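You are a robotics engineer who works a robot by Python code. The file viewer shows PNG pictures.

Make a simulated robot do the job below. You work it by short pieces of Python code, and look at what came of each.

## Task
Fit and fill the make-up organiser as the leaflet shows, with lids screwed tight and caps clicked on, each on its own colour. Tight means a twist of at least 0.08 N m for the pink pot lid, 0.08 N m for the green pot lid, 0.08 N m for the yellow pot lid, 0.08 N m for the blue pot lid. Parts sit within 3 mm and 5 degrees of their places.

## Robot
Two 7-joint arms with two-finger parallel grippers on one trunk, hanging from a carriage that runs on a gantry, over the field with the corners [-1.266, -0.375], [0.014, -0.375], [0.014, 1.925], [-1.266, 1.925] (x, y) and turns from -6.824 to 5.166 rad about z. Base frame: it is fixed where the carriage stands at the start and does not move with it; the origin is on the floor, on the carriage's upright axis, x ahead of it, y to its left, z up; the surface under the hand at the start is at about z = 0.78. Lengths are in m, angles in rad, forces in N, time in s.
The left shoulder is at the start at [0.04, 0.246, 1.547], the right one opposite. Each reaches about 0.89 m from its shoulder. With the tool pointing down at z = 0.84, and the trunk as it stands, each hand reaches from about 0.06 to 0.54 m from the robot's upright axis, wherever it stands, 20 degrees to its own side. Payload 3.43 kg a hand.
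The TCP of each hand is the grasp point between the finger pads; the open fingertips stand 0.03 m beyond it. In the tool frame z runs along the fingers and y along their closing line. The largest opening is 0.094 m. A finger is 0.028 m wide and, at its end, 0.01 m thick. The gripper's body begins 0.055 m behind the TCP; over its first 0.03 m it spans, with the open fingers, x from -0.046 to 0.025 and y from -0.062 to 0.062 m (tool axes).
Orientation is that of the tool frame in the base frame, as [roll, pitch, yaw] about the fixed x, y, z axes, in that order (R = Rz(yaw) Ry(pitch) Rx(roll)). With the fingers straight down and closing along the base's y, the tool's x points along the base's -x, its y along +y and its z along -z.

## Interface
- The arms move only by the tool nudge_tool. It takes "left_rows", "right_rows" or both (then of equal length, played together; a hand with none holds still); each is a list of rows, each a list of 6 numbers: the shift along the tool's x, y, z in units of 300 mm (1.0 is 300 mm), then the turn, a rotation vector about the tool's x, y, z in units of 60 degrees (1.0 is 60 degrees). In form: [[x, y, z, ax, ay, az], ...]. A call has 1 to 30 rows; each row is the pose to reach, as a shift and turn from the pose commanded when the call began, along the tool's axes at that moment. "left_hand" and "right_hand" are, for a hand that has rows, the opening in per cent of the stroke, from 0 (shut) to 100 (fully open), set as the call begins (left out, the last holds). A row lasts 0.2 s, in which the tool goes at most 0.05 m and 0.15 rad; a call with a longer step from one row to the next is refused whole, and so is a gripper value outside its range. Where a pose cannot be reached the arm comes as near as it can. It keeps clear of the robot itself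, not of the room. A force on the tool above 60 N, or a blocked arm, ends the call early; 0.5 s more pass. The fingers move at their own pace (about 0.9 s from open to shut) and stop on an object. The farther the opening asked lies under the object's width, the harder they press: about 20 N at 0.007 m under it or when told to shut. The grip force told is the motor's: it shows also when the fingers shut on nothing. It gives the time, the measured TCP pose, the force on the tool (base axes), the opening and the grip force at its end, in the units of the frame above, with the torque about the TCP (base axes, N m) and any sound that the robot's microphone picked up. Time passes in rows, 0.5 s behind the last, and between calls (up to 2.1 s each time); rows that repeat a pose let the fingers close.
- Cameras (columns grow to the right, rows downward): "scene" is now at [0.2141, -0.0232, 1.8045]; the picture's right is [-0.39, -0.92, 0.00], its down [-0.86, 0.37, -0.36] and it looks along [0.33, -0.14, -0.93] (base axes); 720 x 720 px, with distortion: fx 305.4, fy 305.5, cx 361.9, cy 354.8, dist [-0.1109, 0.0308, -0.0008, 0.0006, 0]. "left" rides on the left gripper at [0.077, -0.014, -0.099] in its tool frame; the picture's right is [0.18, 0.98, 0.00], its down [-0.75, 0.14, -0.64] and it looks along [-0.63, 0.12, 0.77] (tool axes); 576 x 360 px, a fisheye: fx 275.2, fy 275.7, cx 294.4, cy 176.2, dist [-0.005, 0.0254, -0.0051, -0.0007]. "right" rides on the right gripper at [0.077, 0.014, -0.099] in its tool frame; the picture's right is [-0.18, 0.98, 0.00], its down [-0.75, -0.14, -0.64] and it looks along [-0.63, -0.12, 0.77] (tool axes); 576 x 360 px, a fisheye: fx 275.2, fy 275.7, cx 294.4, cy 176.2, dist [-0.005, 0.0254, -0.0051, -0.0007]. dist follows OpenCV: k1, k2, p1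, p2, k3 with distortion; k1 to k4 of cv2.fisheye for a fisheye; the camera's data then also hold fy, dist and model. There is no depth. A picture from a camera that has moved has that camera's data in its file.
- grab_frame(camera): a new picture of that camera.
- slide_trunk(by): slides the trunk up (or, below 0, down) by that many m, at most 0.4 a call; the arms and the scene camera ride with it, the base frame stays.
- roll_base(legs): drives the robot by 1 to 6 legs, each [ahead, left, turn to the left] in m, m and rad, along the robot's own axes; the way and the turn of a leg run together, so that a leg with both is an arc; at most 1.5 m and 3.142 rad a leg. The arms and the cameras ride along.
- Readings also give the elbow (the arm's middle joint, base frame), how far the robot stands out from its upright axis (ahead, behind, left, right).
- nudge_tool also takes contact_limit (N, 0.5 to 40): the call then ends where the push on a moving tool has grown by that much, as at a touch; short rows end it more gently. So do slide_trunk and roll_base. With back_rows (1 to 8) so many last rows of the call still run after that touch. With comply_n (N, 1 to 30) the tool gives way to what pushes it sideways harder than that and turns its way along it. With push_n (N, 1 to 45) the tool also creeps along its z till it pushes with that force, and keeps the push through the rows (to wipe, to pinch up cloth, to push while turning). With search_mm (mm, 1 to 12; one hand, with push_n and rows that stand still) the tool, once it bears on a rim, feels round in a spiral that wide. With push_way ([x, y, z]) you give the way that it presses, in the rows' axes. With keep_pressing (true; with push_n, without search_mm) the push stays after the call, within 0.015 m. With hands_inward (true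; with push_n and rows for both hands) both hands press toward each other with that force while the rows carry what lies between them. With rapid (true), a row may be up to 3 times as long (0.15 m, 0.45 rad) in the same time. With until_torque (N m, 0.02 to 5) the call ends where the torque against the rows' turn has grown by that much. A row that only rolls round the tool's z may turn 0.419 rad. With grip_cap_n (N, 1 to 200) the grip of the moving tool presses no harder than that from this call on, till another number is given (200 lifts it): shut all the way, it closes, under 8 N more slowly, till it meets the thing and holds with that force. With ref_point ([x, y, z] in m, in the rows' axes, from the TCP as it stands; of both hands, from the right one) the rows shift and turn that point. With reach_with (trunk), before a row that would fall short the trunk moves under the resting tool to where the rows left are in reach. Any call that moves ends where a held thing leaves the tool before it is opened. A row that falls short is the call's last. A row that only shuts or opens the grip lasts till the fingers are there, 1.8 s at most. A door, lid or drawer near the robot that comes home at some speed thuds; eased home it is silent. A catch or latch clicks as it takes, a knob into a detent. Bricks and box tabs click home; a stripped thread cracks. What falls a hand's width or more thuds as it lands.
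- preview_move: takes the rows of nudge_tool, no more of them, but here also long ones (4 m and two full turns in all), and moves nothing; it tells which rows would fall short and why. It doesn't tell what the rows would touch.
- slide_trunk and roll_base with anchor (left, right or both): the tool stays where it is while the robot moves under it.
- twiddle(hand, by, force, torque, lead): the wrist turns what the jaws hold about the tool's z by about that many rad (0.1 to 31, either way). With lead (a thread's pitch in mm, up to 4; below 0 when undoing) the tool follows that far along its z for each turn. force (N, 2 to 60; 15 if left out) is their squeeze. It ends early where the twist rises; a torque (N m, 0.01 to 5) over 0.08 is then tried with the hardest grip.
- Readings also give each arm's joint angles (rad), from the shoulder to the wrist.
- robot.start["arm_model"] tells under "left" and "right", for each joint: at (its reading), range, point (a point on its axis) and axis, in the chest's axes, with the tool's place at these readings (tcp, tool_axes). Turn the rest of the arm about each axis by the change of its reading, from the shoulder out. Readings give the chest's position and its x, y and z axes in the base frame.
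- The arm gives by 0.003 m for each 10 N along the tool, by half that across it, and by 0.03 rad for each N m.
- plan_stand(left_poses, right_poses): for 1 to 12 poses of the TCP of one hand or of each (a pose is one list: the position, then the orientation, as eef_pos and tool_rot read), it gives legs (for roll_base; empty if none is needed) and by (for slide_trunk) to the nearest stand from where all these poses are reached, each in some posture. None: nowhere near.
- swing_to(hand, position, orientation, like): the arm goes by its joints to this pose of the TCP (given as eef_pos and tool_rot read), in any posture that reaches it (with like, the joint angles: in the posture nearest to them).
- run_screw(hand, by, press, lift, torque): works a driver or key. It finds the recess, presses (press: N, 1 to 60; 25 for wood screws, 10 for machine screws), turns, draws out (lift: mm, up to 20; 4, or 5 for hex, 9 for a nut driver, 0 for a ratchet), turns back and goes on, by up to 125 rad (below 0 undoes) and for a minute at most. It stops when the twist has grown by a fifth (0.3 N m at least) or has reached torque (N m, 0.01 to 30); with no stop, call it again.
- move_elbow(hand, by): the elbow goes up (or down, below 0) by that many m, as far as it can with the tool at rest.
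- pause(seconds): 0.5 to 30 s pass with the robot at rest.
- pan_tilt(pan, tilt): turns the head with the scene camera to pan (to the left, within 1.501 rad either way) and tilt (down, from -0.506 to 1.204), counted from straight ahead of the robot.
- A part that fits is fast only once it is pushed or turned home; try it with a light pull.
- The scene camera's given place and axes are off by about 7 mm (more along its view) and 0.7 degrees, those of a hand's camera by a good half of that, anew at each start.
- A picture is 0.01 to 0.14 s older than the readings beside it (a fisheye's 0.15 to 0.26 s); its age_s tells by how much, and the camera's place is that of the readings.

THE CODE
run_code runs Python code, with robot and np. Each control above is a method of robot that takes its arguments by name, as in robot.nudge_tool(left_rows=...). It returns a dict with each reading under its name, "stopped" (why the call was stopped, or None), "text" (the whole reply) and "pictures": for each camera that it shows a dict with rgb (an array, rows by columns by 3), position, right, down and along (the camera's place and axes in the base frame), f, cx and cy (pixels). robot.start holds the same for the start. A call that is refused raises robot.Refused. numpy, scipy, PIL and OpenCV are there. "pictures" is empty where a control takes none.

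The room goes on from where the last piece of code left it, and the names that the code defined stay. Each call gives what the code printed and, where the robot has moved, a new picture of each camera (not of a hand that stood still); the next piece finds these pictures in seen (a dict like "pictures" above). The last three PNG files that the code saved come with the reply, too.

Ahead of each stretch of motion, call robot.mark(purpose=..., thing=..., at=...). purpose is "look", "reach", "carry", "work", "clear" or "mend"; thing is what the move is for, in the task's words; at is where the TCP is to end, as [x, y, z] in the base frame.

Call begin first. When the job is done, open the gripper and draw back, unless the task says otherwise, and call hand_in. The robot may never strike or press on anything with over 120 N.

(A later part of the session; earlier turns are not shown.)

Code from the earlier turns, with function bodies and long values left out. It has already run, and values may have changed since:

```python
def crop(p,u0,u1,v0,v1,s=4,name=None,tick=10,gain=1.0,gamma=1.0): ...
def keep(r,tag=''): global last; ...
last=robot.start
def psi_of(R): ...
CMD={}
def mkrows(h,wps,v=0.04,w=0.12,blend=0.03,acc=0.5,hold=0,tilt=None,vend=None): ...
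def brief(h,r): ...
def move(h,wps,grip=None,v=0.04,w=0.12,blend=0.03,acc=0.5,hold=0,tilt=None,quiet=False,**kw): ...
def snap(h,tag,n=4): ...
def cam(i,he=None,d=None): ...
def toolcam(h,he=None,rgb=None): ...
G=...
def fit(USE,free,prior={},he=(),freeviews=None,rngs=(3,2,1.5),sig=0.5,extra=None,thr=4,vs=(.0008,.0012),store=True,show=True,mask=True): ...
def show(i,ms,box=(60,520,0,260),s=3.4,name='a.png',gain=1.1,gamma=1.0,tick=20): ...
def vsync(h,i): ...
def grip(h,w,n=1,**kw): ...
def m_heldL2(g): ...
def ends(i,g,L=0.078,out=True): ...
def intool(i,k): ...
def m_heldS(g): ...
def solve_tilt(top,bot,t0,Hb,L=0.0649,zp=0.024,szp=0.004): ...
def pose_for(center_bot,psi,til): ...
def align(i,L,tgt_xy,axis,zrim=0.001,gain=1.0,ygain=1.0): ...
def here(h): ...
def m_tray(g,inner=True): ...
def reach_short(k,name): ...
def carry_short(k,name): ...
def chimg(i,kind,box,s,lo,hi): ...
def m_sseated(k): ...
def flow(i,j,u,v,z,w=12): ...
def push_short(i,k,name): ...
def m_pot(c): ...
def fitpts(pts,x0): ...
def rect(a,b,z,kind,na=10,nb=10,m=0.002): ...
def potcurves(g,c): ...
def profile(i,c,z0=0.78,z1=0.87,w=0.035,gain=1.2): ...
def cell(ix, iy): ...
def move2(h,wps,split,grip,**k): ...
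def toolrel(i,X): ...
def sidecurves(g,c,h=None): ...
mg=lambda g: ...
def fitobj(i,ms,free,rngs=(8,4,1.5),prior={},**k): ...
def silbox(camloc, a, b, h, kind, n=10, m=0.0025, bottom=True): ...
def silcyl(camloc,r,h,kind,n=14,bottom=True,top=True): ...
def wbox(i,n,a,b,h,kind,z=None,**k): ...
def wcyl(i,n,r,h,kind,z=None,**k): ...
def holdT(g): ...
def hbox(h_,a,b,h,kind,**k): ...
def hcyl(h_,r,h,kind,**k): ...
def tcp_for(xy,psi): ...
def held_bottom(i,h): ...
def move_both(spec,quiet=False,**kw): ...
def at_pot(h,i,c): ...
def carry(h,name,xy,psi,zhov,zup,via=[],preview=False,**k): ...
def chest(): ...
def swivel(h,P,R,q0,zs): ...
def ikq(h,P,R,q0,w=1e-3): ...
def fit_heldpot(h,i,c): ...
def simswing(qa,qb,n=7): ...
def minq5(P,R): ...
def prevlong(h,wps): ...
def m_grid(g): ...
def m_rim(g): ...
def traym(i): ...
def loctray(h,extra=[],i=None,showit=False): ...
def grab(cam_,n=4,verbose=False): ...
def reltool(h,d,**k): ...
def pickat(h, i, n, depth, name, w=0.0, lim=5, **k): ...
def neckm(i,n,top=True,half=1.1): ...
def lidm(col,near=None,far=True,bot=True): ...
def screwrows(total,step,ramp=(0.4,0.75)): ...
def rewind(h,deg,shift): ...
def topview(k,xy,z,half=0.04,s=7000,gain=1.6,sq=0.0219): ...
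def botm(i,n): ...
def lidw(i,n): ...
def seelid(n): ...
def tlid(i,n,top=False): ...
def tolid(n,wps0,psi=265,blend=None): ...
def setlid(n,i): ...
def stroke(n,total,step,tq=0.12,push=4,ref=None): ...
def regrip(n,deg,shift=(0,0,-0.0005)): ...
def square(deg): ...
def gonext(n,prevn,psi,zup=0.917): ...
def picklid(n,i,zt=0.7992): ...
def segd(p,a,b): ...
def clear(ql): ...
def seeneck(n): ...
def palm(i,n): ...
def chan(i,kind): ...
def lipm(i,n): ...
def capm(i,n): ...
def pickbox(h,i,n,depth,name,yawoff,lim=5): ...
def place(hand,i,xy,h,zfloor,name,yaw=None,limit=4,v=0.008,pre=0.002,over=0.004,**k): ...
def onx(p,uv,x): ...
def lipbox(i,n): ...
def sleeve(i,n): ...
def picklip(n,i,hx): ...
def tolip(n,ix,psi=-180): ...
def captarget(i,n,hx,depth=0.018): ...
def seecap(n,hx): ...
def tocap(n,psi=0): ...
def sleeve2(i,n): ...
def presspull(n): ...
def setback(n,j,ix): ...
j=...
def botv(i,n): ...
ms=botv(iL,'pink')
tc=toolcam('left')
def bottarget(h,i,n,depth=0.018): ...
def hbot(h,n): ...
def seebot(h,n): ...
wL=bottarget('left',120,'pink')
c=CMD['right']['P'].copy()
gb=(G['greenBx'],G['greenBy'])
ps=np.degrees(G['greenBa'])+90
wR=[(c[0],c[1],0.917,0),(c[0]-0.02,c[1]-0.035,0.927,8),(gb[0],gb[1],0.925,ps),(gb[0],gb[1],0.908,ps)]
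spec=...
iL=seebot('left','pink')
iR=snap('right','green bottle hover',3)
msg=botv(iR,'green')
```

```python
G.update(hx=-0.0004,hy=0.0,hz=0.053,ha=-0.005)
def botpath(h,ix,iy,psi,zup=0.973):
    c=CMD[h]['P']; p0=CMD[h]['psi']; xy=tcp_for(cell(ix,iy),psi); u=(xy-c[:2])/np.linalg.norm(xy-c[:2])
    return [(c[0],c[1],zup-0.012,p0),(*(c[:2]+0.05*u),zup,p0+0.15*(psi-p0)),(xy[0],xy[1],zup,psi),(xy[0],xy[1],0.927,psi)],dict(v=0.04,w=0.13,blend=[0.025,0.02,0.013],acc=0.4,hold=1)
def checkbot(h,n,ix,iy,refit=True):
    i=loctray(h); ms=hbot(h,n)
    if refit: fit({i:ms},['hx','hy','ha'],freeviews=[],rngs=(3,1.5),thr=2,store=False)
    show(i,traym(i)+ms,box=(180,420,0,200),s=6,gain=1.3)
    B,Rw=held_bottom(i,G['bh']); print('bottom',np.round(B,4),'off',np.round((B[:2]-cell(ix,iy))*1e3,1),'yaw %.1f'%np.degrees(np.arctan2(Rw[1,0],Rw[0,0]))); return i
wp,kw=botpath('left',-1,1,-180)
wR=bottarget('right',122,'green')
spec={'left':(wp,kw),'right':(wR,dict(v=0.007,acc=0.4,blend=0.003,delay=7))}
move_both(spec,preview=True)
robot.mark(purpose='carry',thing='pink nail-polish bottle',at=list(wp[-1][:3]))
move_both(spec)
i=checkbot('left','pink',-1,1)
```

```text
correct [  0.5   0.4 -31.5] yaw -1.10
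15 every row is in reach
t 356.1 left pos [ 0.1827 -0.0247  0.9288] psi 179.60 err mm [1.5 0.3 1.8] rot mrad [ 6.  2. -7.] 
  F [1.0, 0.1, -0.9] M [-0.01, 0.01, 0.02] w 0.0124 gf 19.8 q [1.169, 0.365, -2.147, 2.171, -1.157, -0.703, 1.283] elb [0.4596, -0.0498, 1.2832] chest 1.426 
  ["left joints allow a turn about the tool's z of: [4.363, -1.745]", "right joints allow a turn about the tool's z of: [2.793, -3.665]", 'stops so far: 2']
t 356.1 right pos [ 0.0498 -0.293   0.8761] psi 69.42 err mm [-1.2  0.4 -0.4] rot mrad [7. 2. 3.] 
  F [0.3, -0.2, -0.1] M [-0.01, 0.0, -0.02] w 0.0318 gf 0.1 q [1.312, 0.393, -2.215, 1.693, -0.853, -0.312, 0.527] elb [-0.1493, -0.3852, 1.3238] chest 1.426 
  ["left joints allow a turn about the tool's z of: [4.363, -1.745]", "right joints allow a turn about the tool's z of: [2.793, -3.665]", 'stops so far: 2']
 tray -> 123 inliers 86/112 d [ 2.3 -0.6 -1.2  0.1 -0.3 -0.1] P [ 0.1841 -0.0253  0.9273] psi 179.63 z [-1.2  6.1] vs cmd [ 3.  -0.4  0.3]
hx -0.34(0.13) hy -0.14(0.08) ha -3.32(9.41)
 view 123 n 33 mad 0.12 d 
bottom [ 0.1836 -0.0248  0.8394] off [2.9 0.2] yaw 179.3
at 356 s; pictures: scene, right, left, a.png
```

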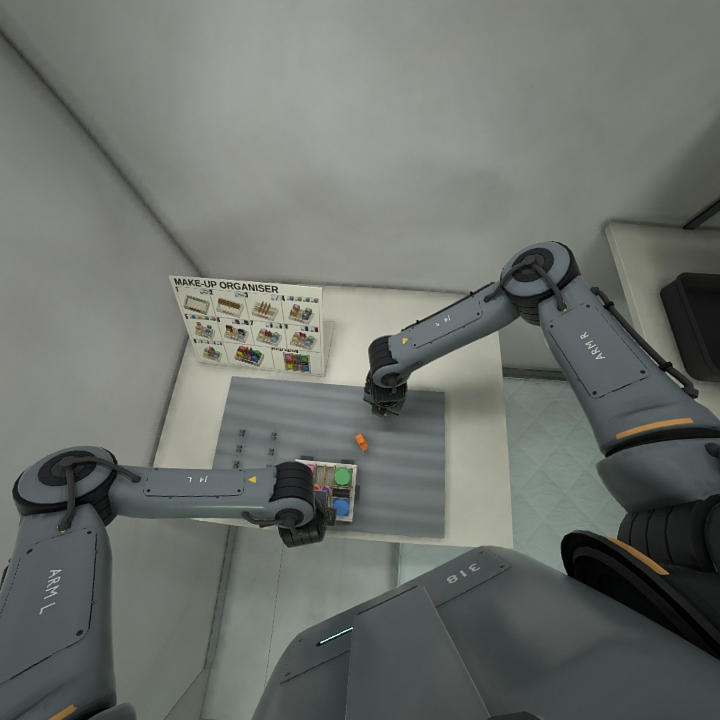

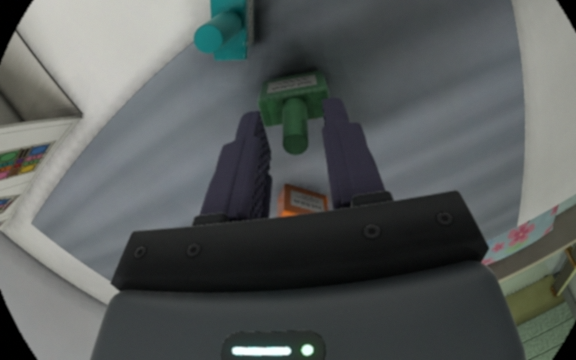

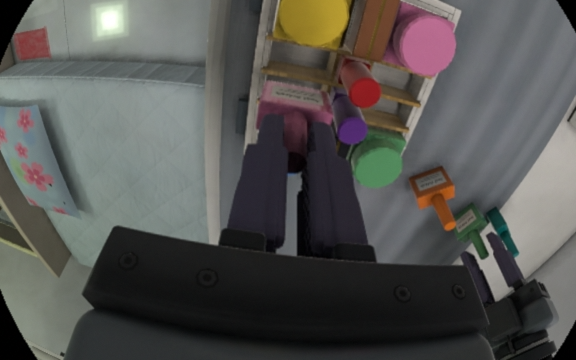

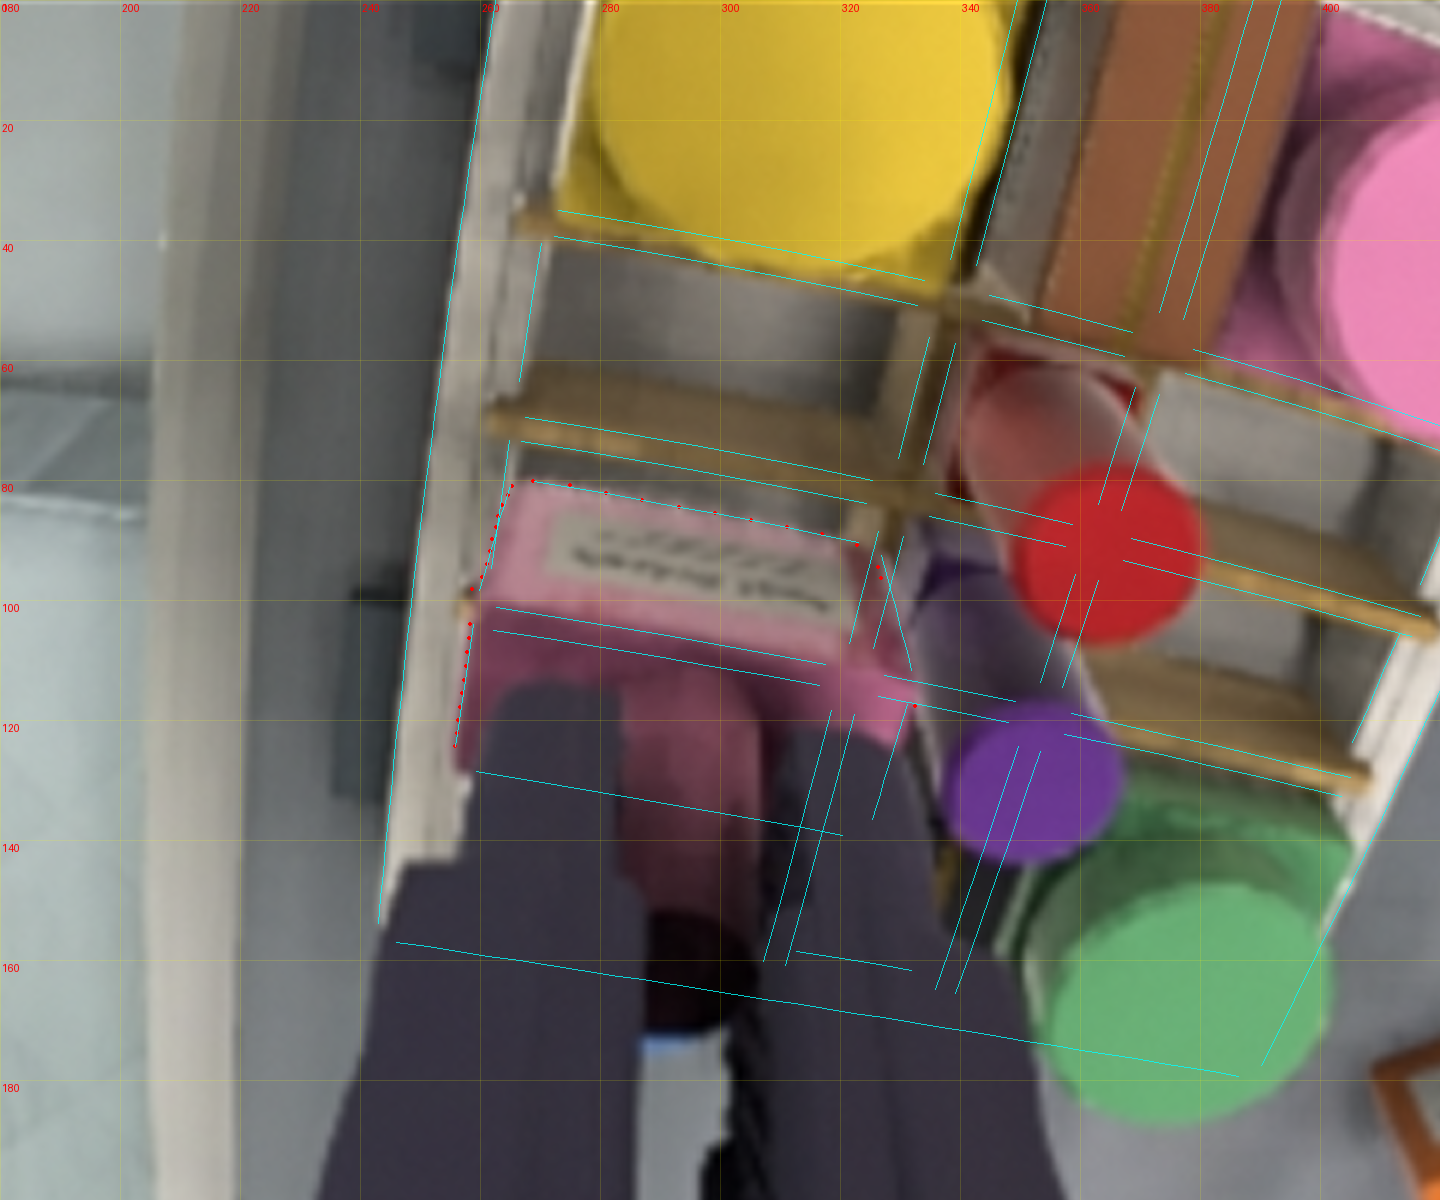

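```python
r=place('left',123,cell(-1,1)+[0.0005,0],G['bh'],G['fz'],'pink nail-polish bottle',yaw=0,limit=2.5,v=0.007,pre=0.005,over=0.004)
iP=checkbot('left','pink',-1,1,refit=False)
```

```text
bottom [ 0.1836 -0.0248  0.8394] correct [ -2.4  -0.2 -44.4] yaw 0.72 up axis [   1.   -6. 1000.]
t 359.0 left pos [ 0.1793 -0.0224  0.8851] psi -179.83 err mm [0.5 2.8 6.5] rot mrad [  4.   1. -10.] 
  F [0.1, 0.3, 0.9] M [0.03, 0.03, 0.05] w 0.0124 gf 19.8 q [1.096, 0.356, -2.19, 2.046, -1.03, -0.737, 1.148] elb [0.4548, -0.0442, 1.2593] chest 1.4258 
  ["left joints allow a turn about the tool's z of: [4.363, -2.094]", 'stops so far: 2', "stopped in row 11 (left hand): the force on the tool changed by as much as was asked; the commanded pose now lies on the row's line, as far along as the tool got"]
 tray -> 124 inliers 73/97 d [ 1.1 -0.9 -1.2  0.6  0.1 -0.1] P [ 0.1803 -0.0242  0.8833] psi -179.80 z [-0.7  4.9] vs cmd [ 1.  -1.8 -1.8]
bottom [ 0.1798 -0.0238  0.7955] off [-0.9  1.2] yaw 179.9
at 359 s; pictures: scene, left, a.png
```

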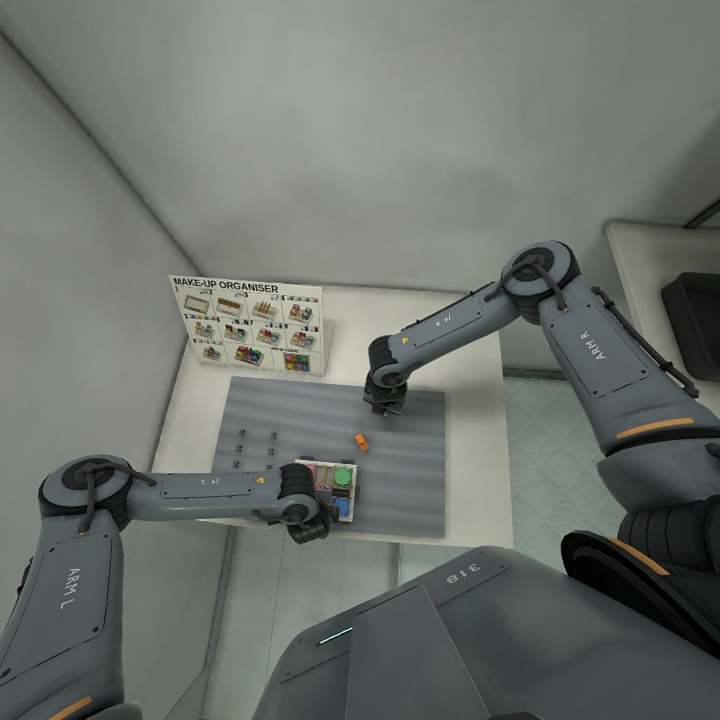

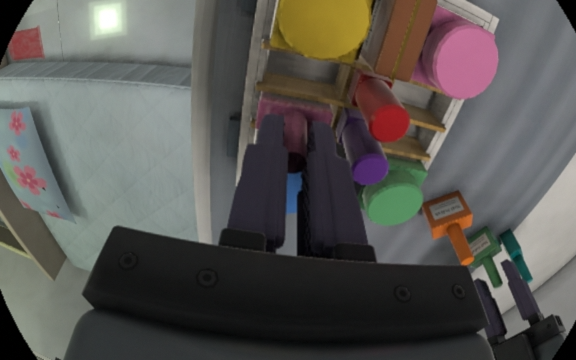

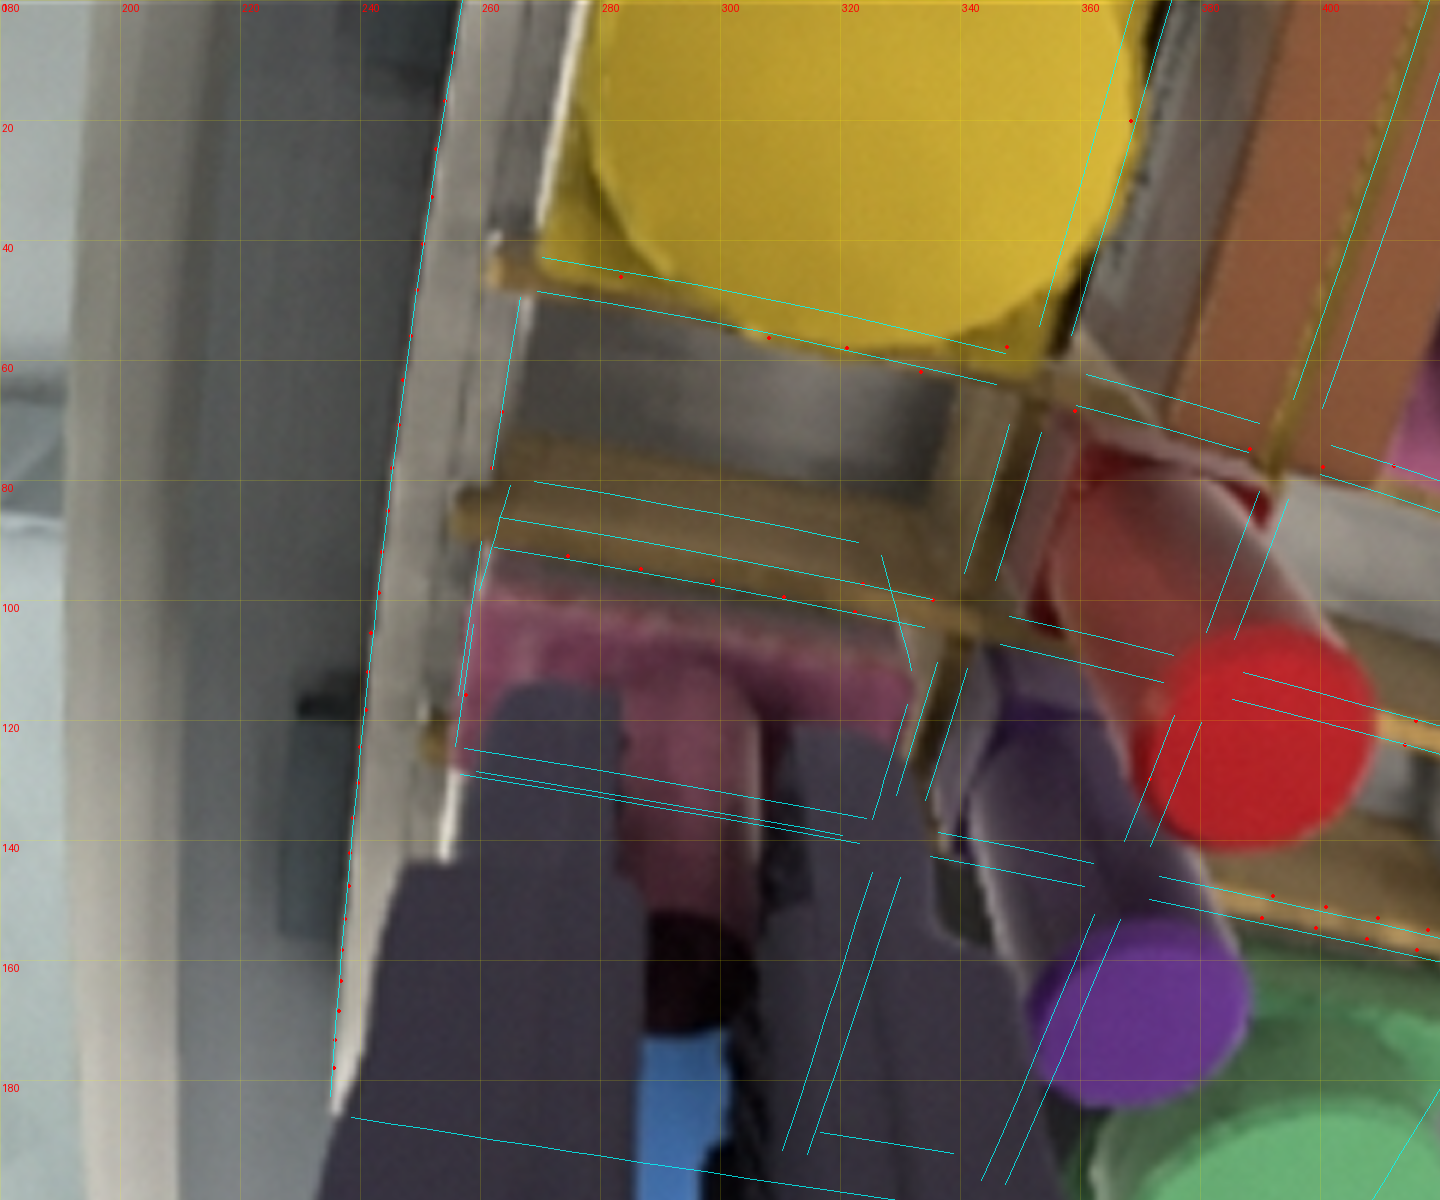

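```python
vsync('left',iP)
robot.mark(purpose='reach',thing='green nail-polish bottle',at=list(CMD['right']['P']))
r=keep(robot.nudge_tool(left_rows=[[0.]*6],right_rows=[[0.]*6],left_hand=0.024/0.094*100,right_hand=0.0),'both'); brief('left',r); brief('right',r)
iR=seebot('right','green')
c=CMD['left']['P'].copy(); p0=CMD['left']['psi']
wL=[(c[0],c[1],0.925,p0),(c[0]+0.05,c[1]-0.02,0.945,p0),(0.44,-0.17,0.97,p0)]
kL_=dict(v=0.04,blend=[0.008,0.03],acc=0.45)
wp,kw=botpath('right',1,1,0); kw['delay']=2
def tcps(h,wps,k):
    k=dict(k); d=k.pop('delay',0); rows,_=mkrows(h,wps,**k); c=CMD[h]
    return [c['P']]*d+[c['P']+c['R']@np.array(x[:3])*0.3 for x in rows]
A,Bp=tcps('left',wL,kL_),tcps('right',wp,kw); n=max(len(A),len(Bp)); A+=[A[-1]]*(n-len(A)); Bp+=[Bp[-1]]*(n-len(Bp))
print(np.round(np.linalg.norm(np.array(A)-Bp,axis=1),2))
spec={'left':(wL,kL_),'right':(wp,kw)}; move_both(spec,preview=True)
```

```text
vsync [ 1.  -1.8 -1.8] [ 1.3 -0.3  0.5]
t 359.8 left pos [ 0.1808 -0.0258  0.884 ] psi -179.83 err mm [ 0.5 -1.6  0.7] rot mrad [-1.  0. -0.] 
  F [0.2, -0.1, 0.8] M [-0.01, 0.01, 0.0] w 0.0235 gf 0.2 q [1.098, 0.356, -2.19, 2.044, -1.03, -0.735, 1.147] elb [0.4555, -0.0395, 1.2611] chest 1.4259 
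  ["left joints allow a turn about the tool's z of: [4.363, -2.094]", "right joints allow a turn about the tool's z of: [2.793, -3.665]", 'stops so far: 2']
t 359.8 right pos [ 0.05   -0.2931  0.8762] psi 69.42 err mm [-1.   0.3 -0.3] rot mrad [7. 2. 3.] 
  F [0.1, 0.3, 0.5] M [0.03, 0.0, 0.02] w 0.0126 gf 20.7 q [1.316, 0.394, -2.213, 1.698, -0.855, -0.312, 0.529] elb [-0.1493, -0.3852, 1.3238] chest 1.4259 
  ["left joints allow a turn about the tool's z of: [4.363, -2.094]", "right joints allow a turn about the tool's z of: [2.793, -3.665]", 'stops so far: 2']
125
hx 0.84(0.23) hy 0.17(0.09) hz 52.87(0.57) ha 18.01(12.45)
 view 125 n 43 mad 0.39 d 
[0.3  0.3  0.31 0.31 0.32 0.3  0.29 0.29 0.3  0.3  0.29 0.28 0.28 0.27
 0.27 0.28 0.28 0.28]
18 every row is in reach
at 360 s; pictures: scene, right, left, a.png
```

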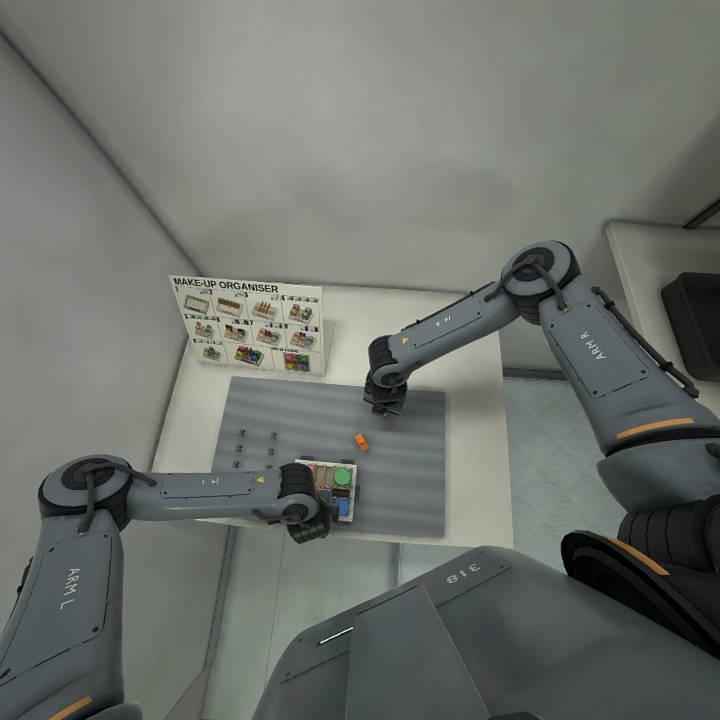

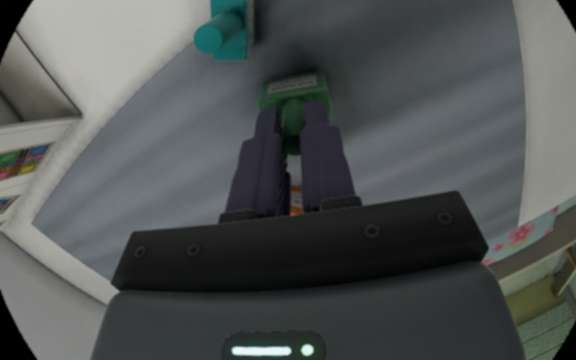

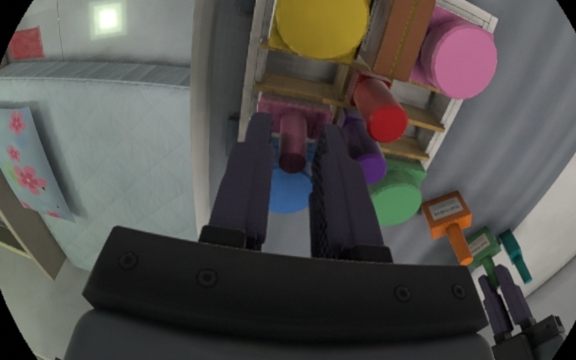

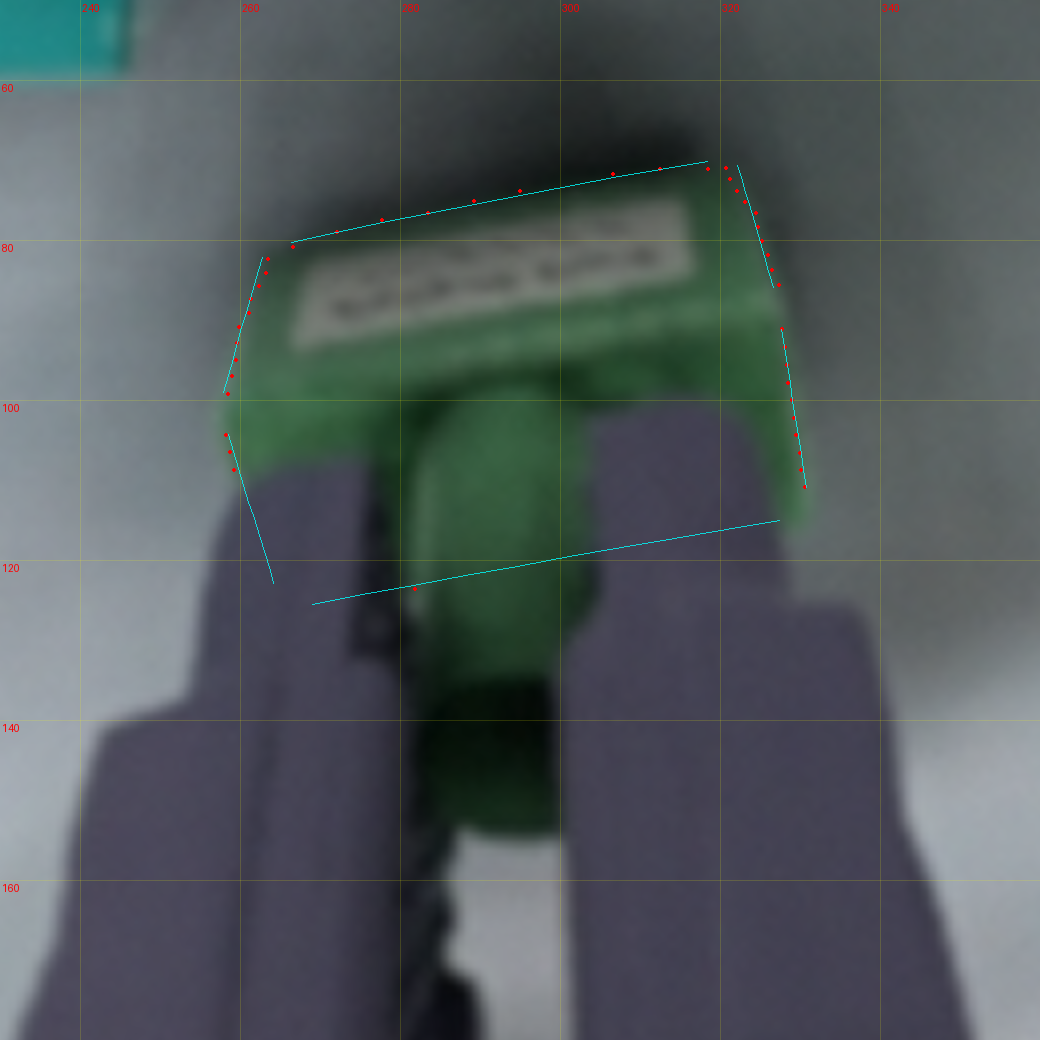

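```python
robot.mark(purpose='carry',thing='green nail-polish bottle',at=list(wp[-1][:3]))
move_both(spec)
i=checkbot('right','green',1,1)
```

```text
t 363.7 left pos [ 0.44   -0.1732  0.9688] psi -179.83 err mm [ 0.  -3.2 -1.2] rot mrad [ 4.  1. -0.] 
  F [0.6, 0.1, -0.5] M [0.0, 0.03, -0.04] w 0.0235 gf 0.1 q [1.494, 0.789, -2.084, 1.772, -1.025, -0.157, 0.476] elb [0.5554, 0.0399, 1.3848] chest 1.4226 
  ["left joints allow a turn about the tool's z of: [3.665, -2.618]", "right joints allow a turn about the tool's z of: [0.698, -5.411]", 'stops so far: 2']
t 363.7 right pos [ 0.2061 -0.0248  0.9295] psi 0.15 err mm [-1.6  0.3  2.5] rot mrad [6. 1. 3.] 
  F [-0.1, -0.1, -0.8] M [0.0, -0.01, -0.01] w 0.0126 gf 19.7 q [1.173, -0.332, -2.046, 1.576, -1.23, -0.372, 2.407] elb [0.0524, -0.248, 1.2894] chest 1.4226 
  ["left joints allow a turn about the tool's z of: [3.665, -2.618]", "right joints allow a turn about the tool's z of: [0.698, -5.411]", 'stops so far: 2']
 tray -> 126 inliers 83/103 d [ 0.4 -1.2 -0.5  0.4 -0.   0.3] P [ 0.2077 -0.0253  0.9284] psi 0.15 z [-2.1  5.5] vs cmd [ 0.  -0.2  1.4]
hx 1.19(0.25) hy -0.06(0.09) ha -26.10(14.91)
 view 126 n 34 mad 0.26 d 
bottom [ 0.2067 -0.0247  0.8407] off [-0.2  0.3] yaw 1.2
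at 364 s; pictures: scene, right, left, a.png
```

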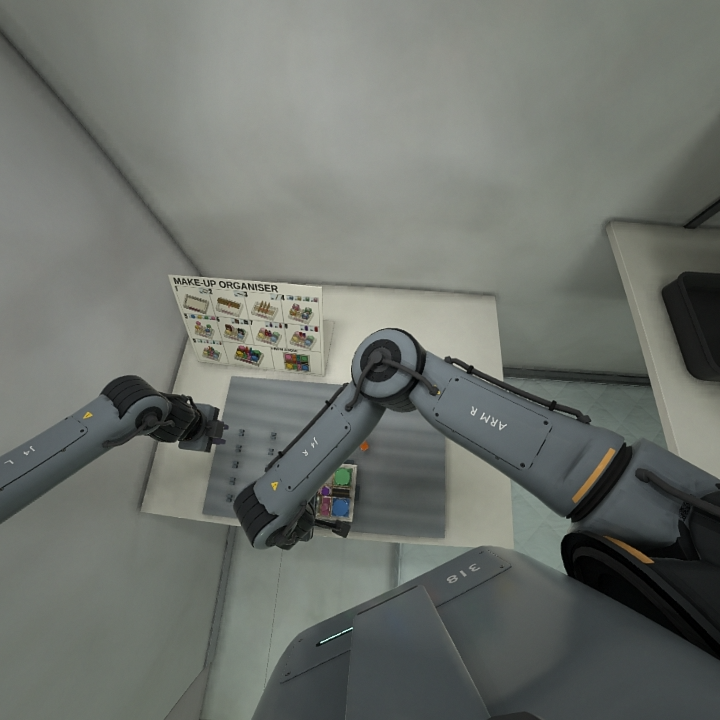

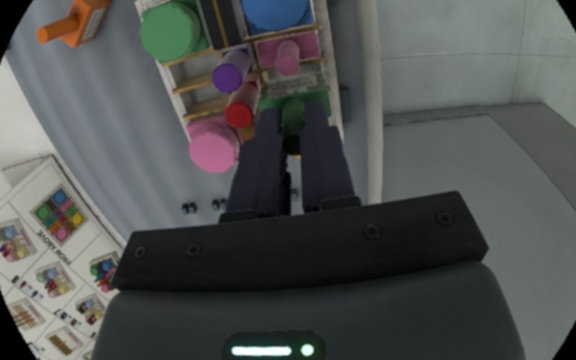

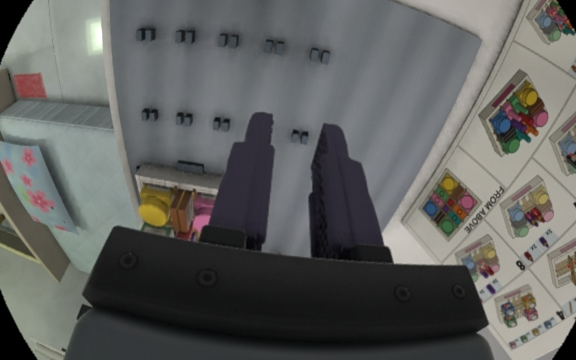

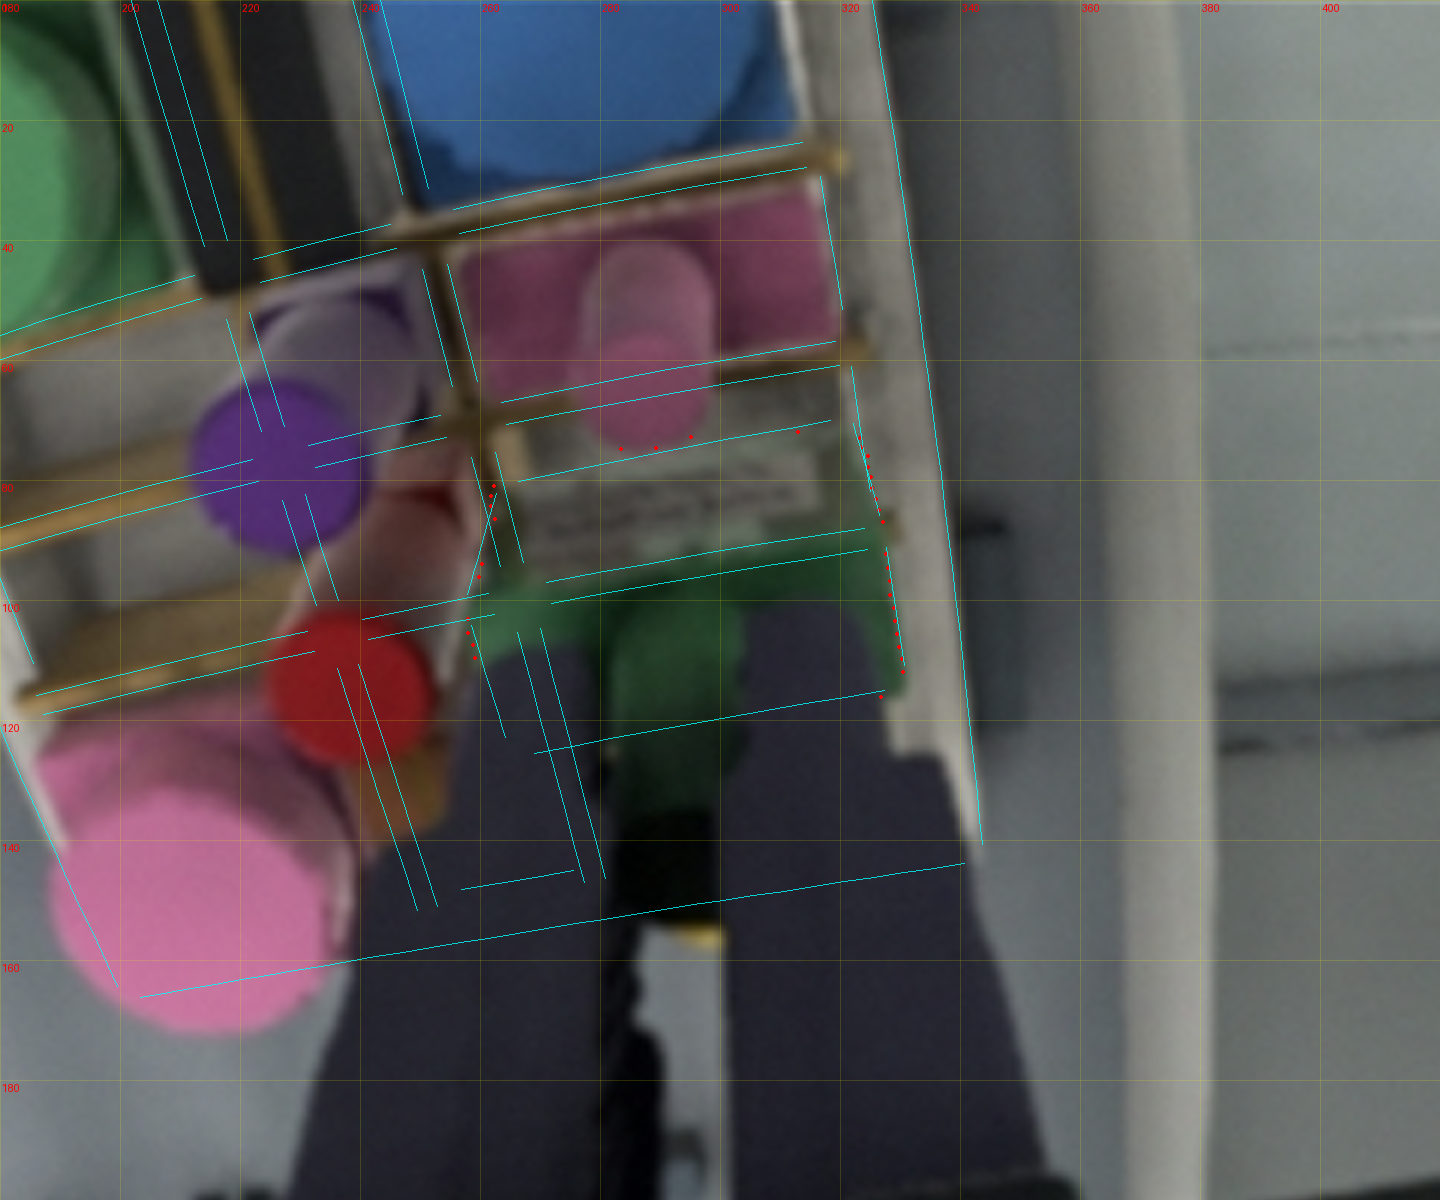

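```python
G['ha']=0.003
r=place('right',126,cell(1,1)+[0.0004,0.0003],G['bh'],G['fz'],'green nail-polish bottle',yaw=0,limit=2.5,v=0.007,pre=0.005,over=0.004)
iP=checkbot('right','green',1,1,refit=False)
```

```text
bottom [ 0.2067 -0.0247  0.8407] correct [  0.6   0.  -45.7] yaw -0.26 up axis [   2.   -5. 1000.]
t 366.6 right pos [ 0.2073 -0.0249  0.8838] psi -0.26 err mm [-1.   0.2  6.5] rot mrad [ 5.  3. -0.] 
  F [-0.3, -0.7, 0.6] M [-0.02, -0.04, 0.02] w 0.0126 gf 20.1 q [1.03, -0.309, -2.059, 1.431, -1.19, -0.459, 2.26] elb [0.0355, -0.2327, 1.2515] chest 1.4252 
  ["right joints allow a turn about the tool's z of: [1.047, -5.411]", 'stops so far: 2', "stopped in row 10 (right hand): the force on the tool changed by as much as was asked; the commanded pose now lies on the row's line, as far along as the tool got"]
 tray -> 127 inliers 72/92 d [ 0.9 -0.2 -0.5  0.2  0.7  1. ] P [ 0.209  -0.0245  0.8834] psi -0.21 z [-3.6  5.8] vs cmd [ 1.7  0.4 -0.4]
bottom [ 0.2078 -0.0238  0.7957] off [1.  1.1] yaw -0.0
at 367 s; pictures: scene, right, a.png
```

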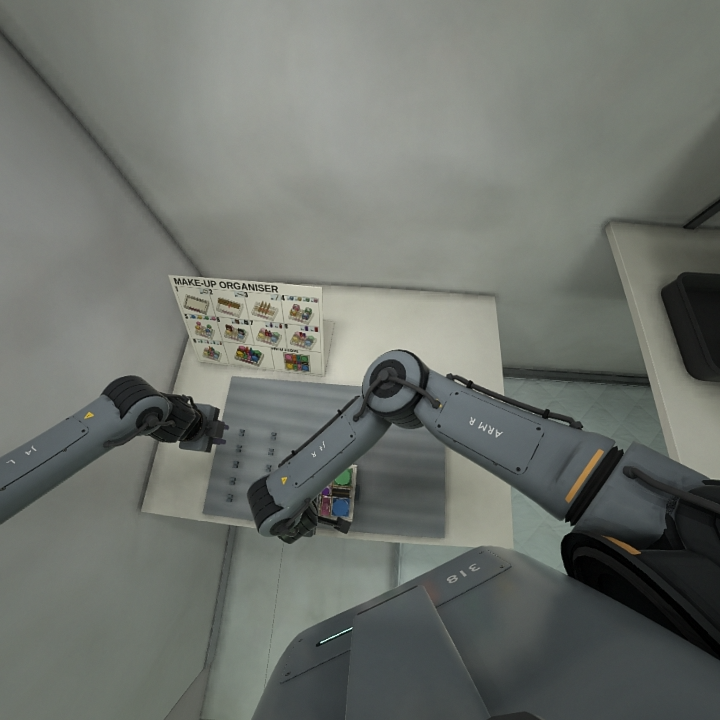

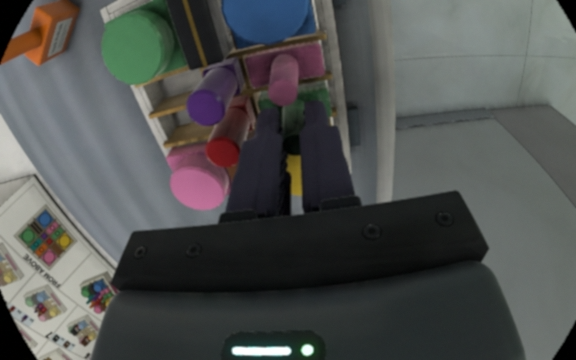

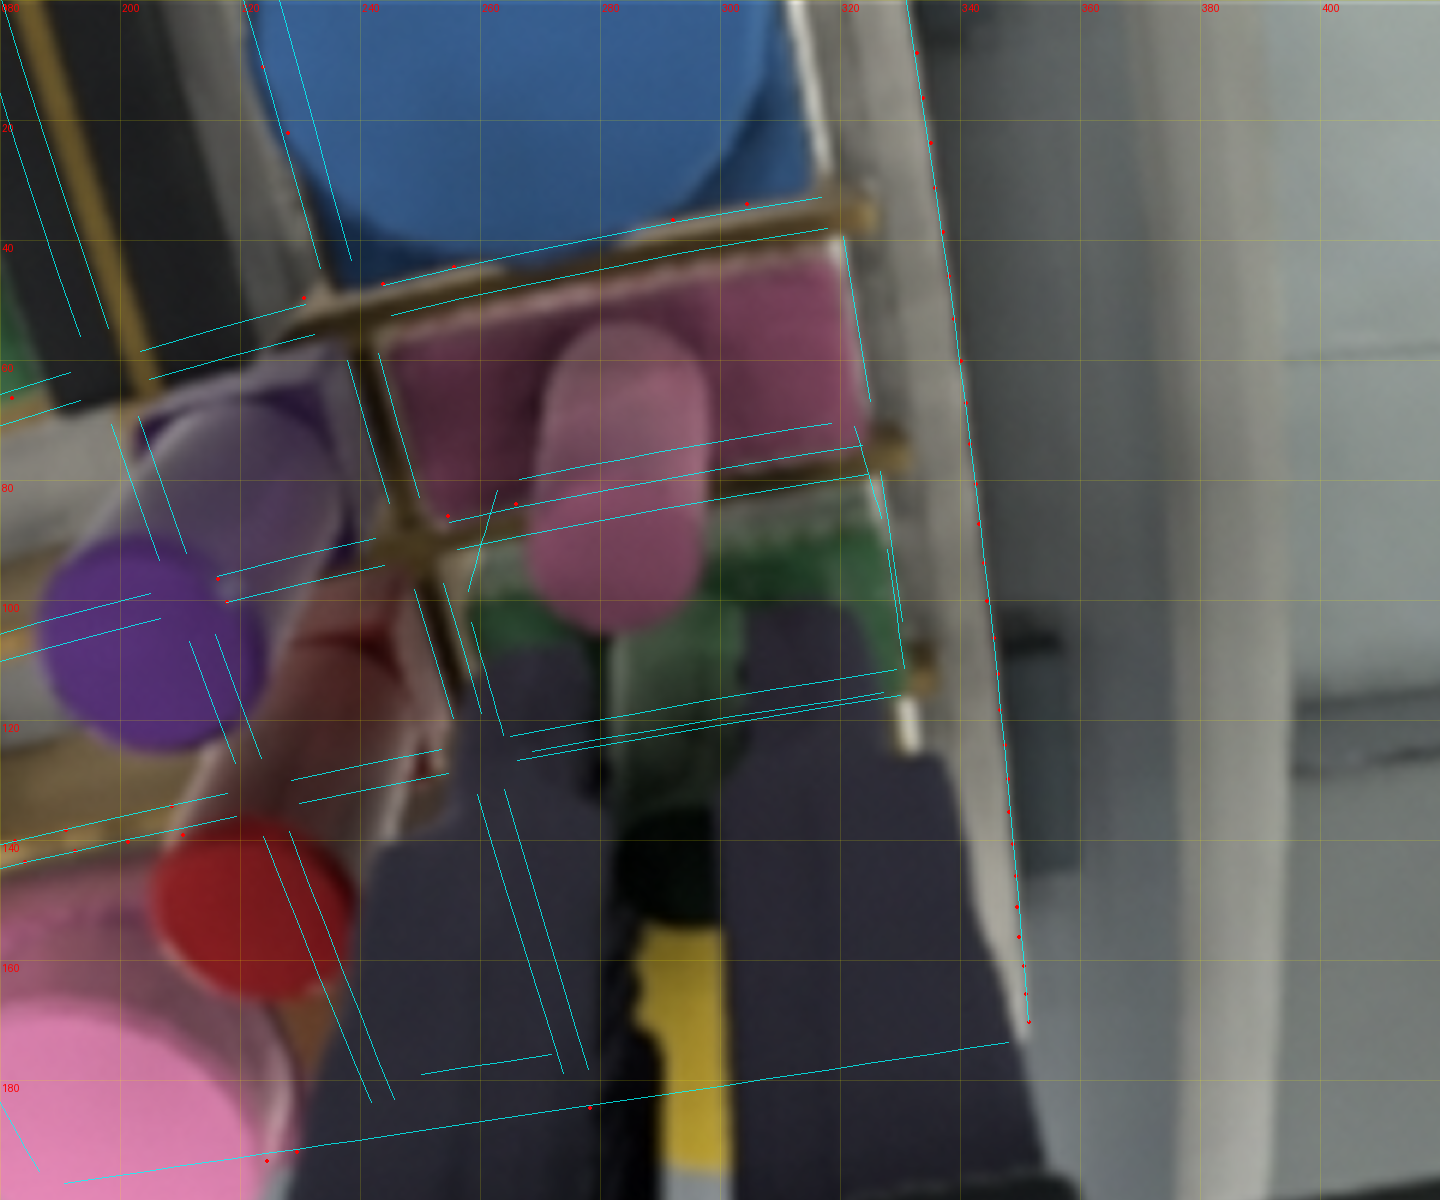

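```python
def gobot(n,prevn,iP,psi):
    vsync('right',iP)
    c=CMD['right']['P'].copy(); p0=CMD['right']['psi']; b=np.array([G[n+'Bx'],G[n+'By']]); u=(b-c[:2])/np.linalg.norm(b-c[:2])
    wps=[(c[0],c[1],0.925,p0),(*(c[:2]+0.04*u),0.932,p0+0.12*(psi-p0)),(b[0],b[1],0.927,psi),(b[0],b[1],0.908,psi)]
    kw=dict(v=0.04,w=0.14,blend=[0.008,0.02,0.02],acc=0.45,hold=1)
    rows,_=mkrows('right',wps,**kw); t=robot.preview_move(right_rows=rows)['text']; print(len(rows),t)
    if 'every row' not in t: return None
    robot.mark(purpose='clear',thing=prevn+' nail-polish bottle',at=[c[0],c[1],0.925])
    grip('right',0.024)
    robot.mark(purpose='reach',thing=n+' nail-polish bottle',at=[b[0],b[1],0.908])
    move('right',wps,**kw)
    i=snap('right',n+' bottle hover',3); print(i)
    ms=botv(i,n); fitobj(i,ms,[n+'Bx',n+'By',n+'Ba'],thr=2,rngs=(6,3,1.5)); show(i,ms,box=(240,360,50,150),s=9,gain=1.4); return i
iR=gobot('orange','green',iP,np.degrees(G['orangeBa'])+90)
```

```text
vsync [ 1.7  0.4 -0.4] [1.2 0.6 0.9]
10 every row is in reach
t 367.4 right pos [ 0.2073 -0.0254  0.8838] psi -0.26 err mm [-1.7 -0.9  0.4] rot mrad [-0. -2. -1.] 
  F [0.2, -0.3, -0.1] M [0.03, 0.0, 0.0] w 0.0233 gf 0.0 q [1.03, -0.307, -2.059, 1.431, -1.189, -0.459, 2.258] elb [0.0355, -0.2327, 1.2515] chest 1.4253 
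  ["right joints allow a turn about the tool's z of: [1.047, -5.411]", 'stops so far: 2']
t 369.7 right pos [ 0.0997 -0.1957  0.9074] psi 36.70 err mm [-1.   0.6 -0.6] rot mrad [ 1. -6.  3.] 
  F [-0.3, -0.5, -0.2] M [0.01, 0.01, 0.0] w 0.0233 gf 0.0 q [1.307, 0.195, -2.147, 1.824, -1.009, -0.403, 1.426] elb [-0.0862, -0.3652, 1.3191] chest 1.4239 
  ["right joints allow a turn about the tool's z of: [1.745, -4.712]", 'stops so far: 2']
128
orangeBx 99.78(0.10) orangeBy -195.02(0.07) orangeBa -903.39(10.99)
 view 128 n 84 mad 0.40 d
at 370 s; pictures: scene, right, a.png
```

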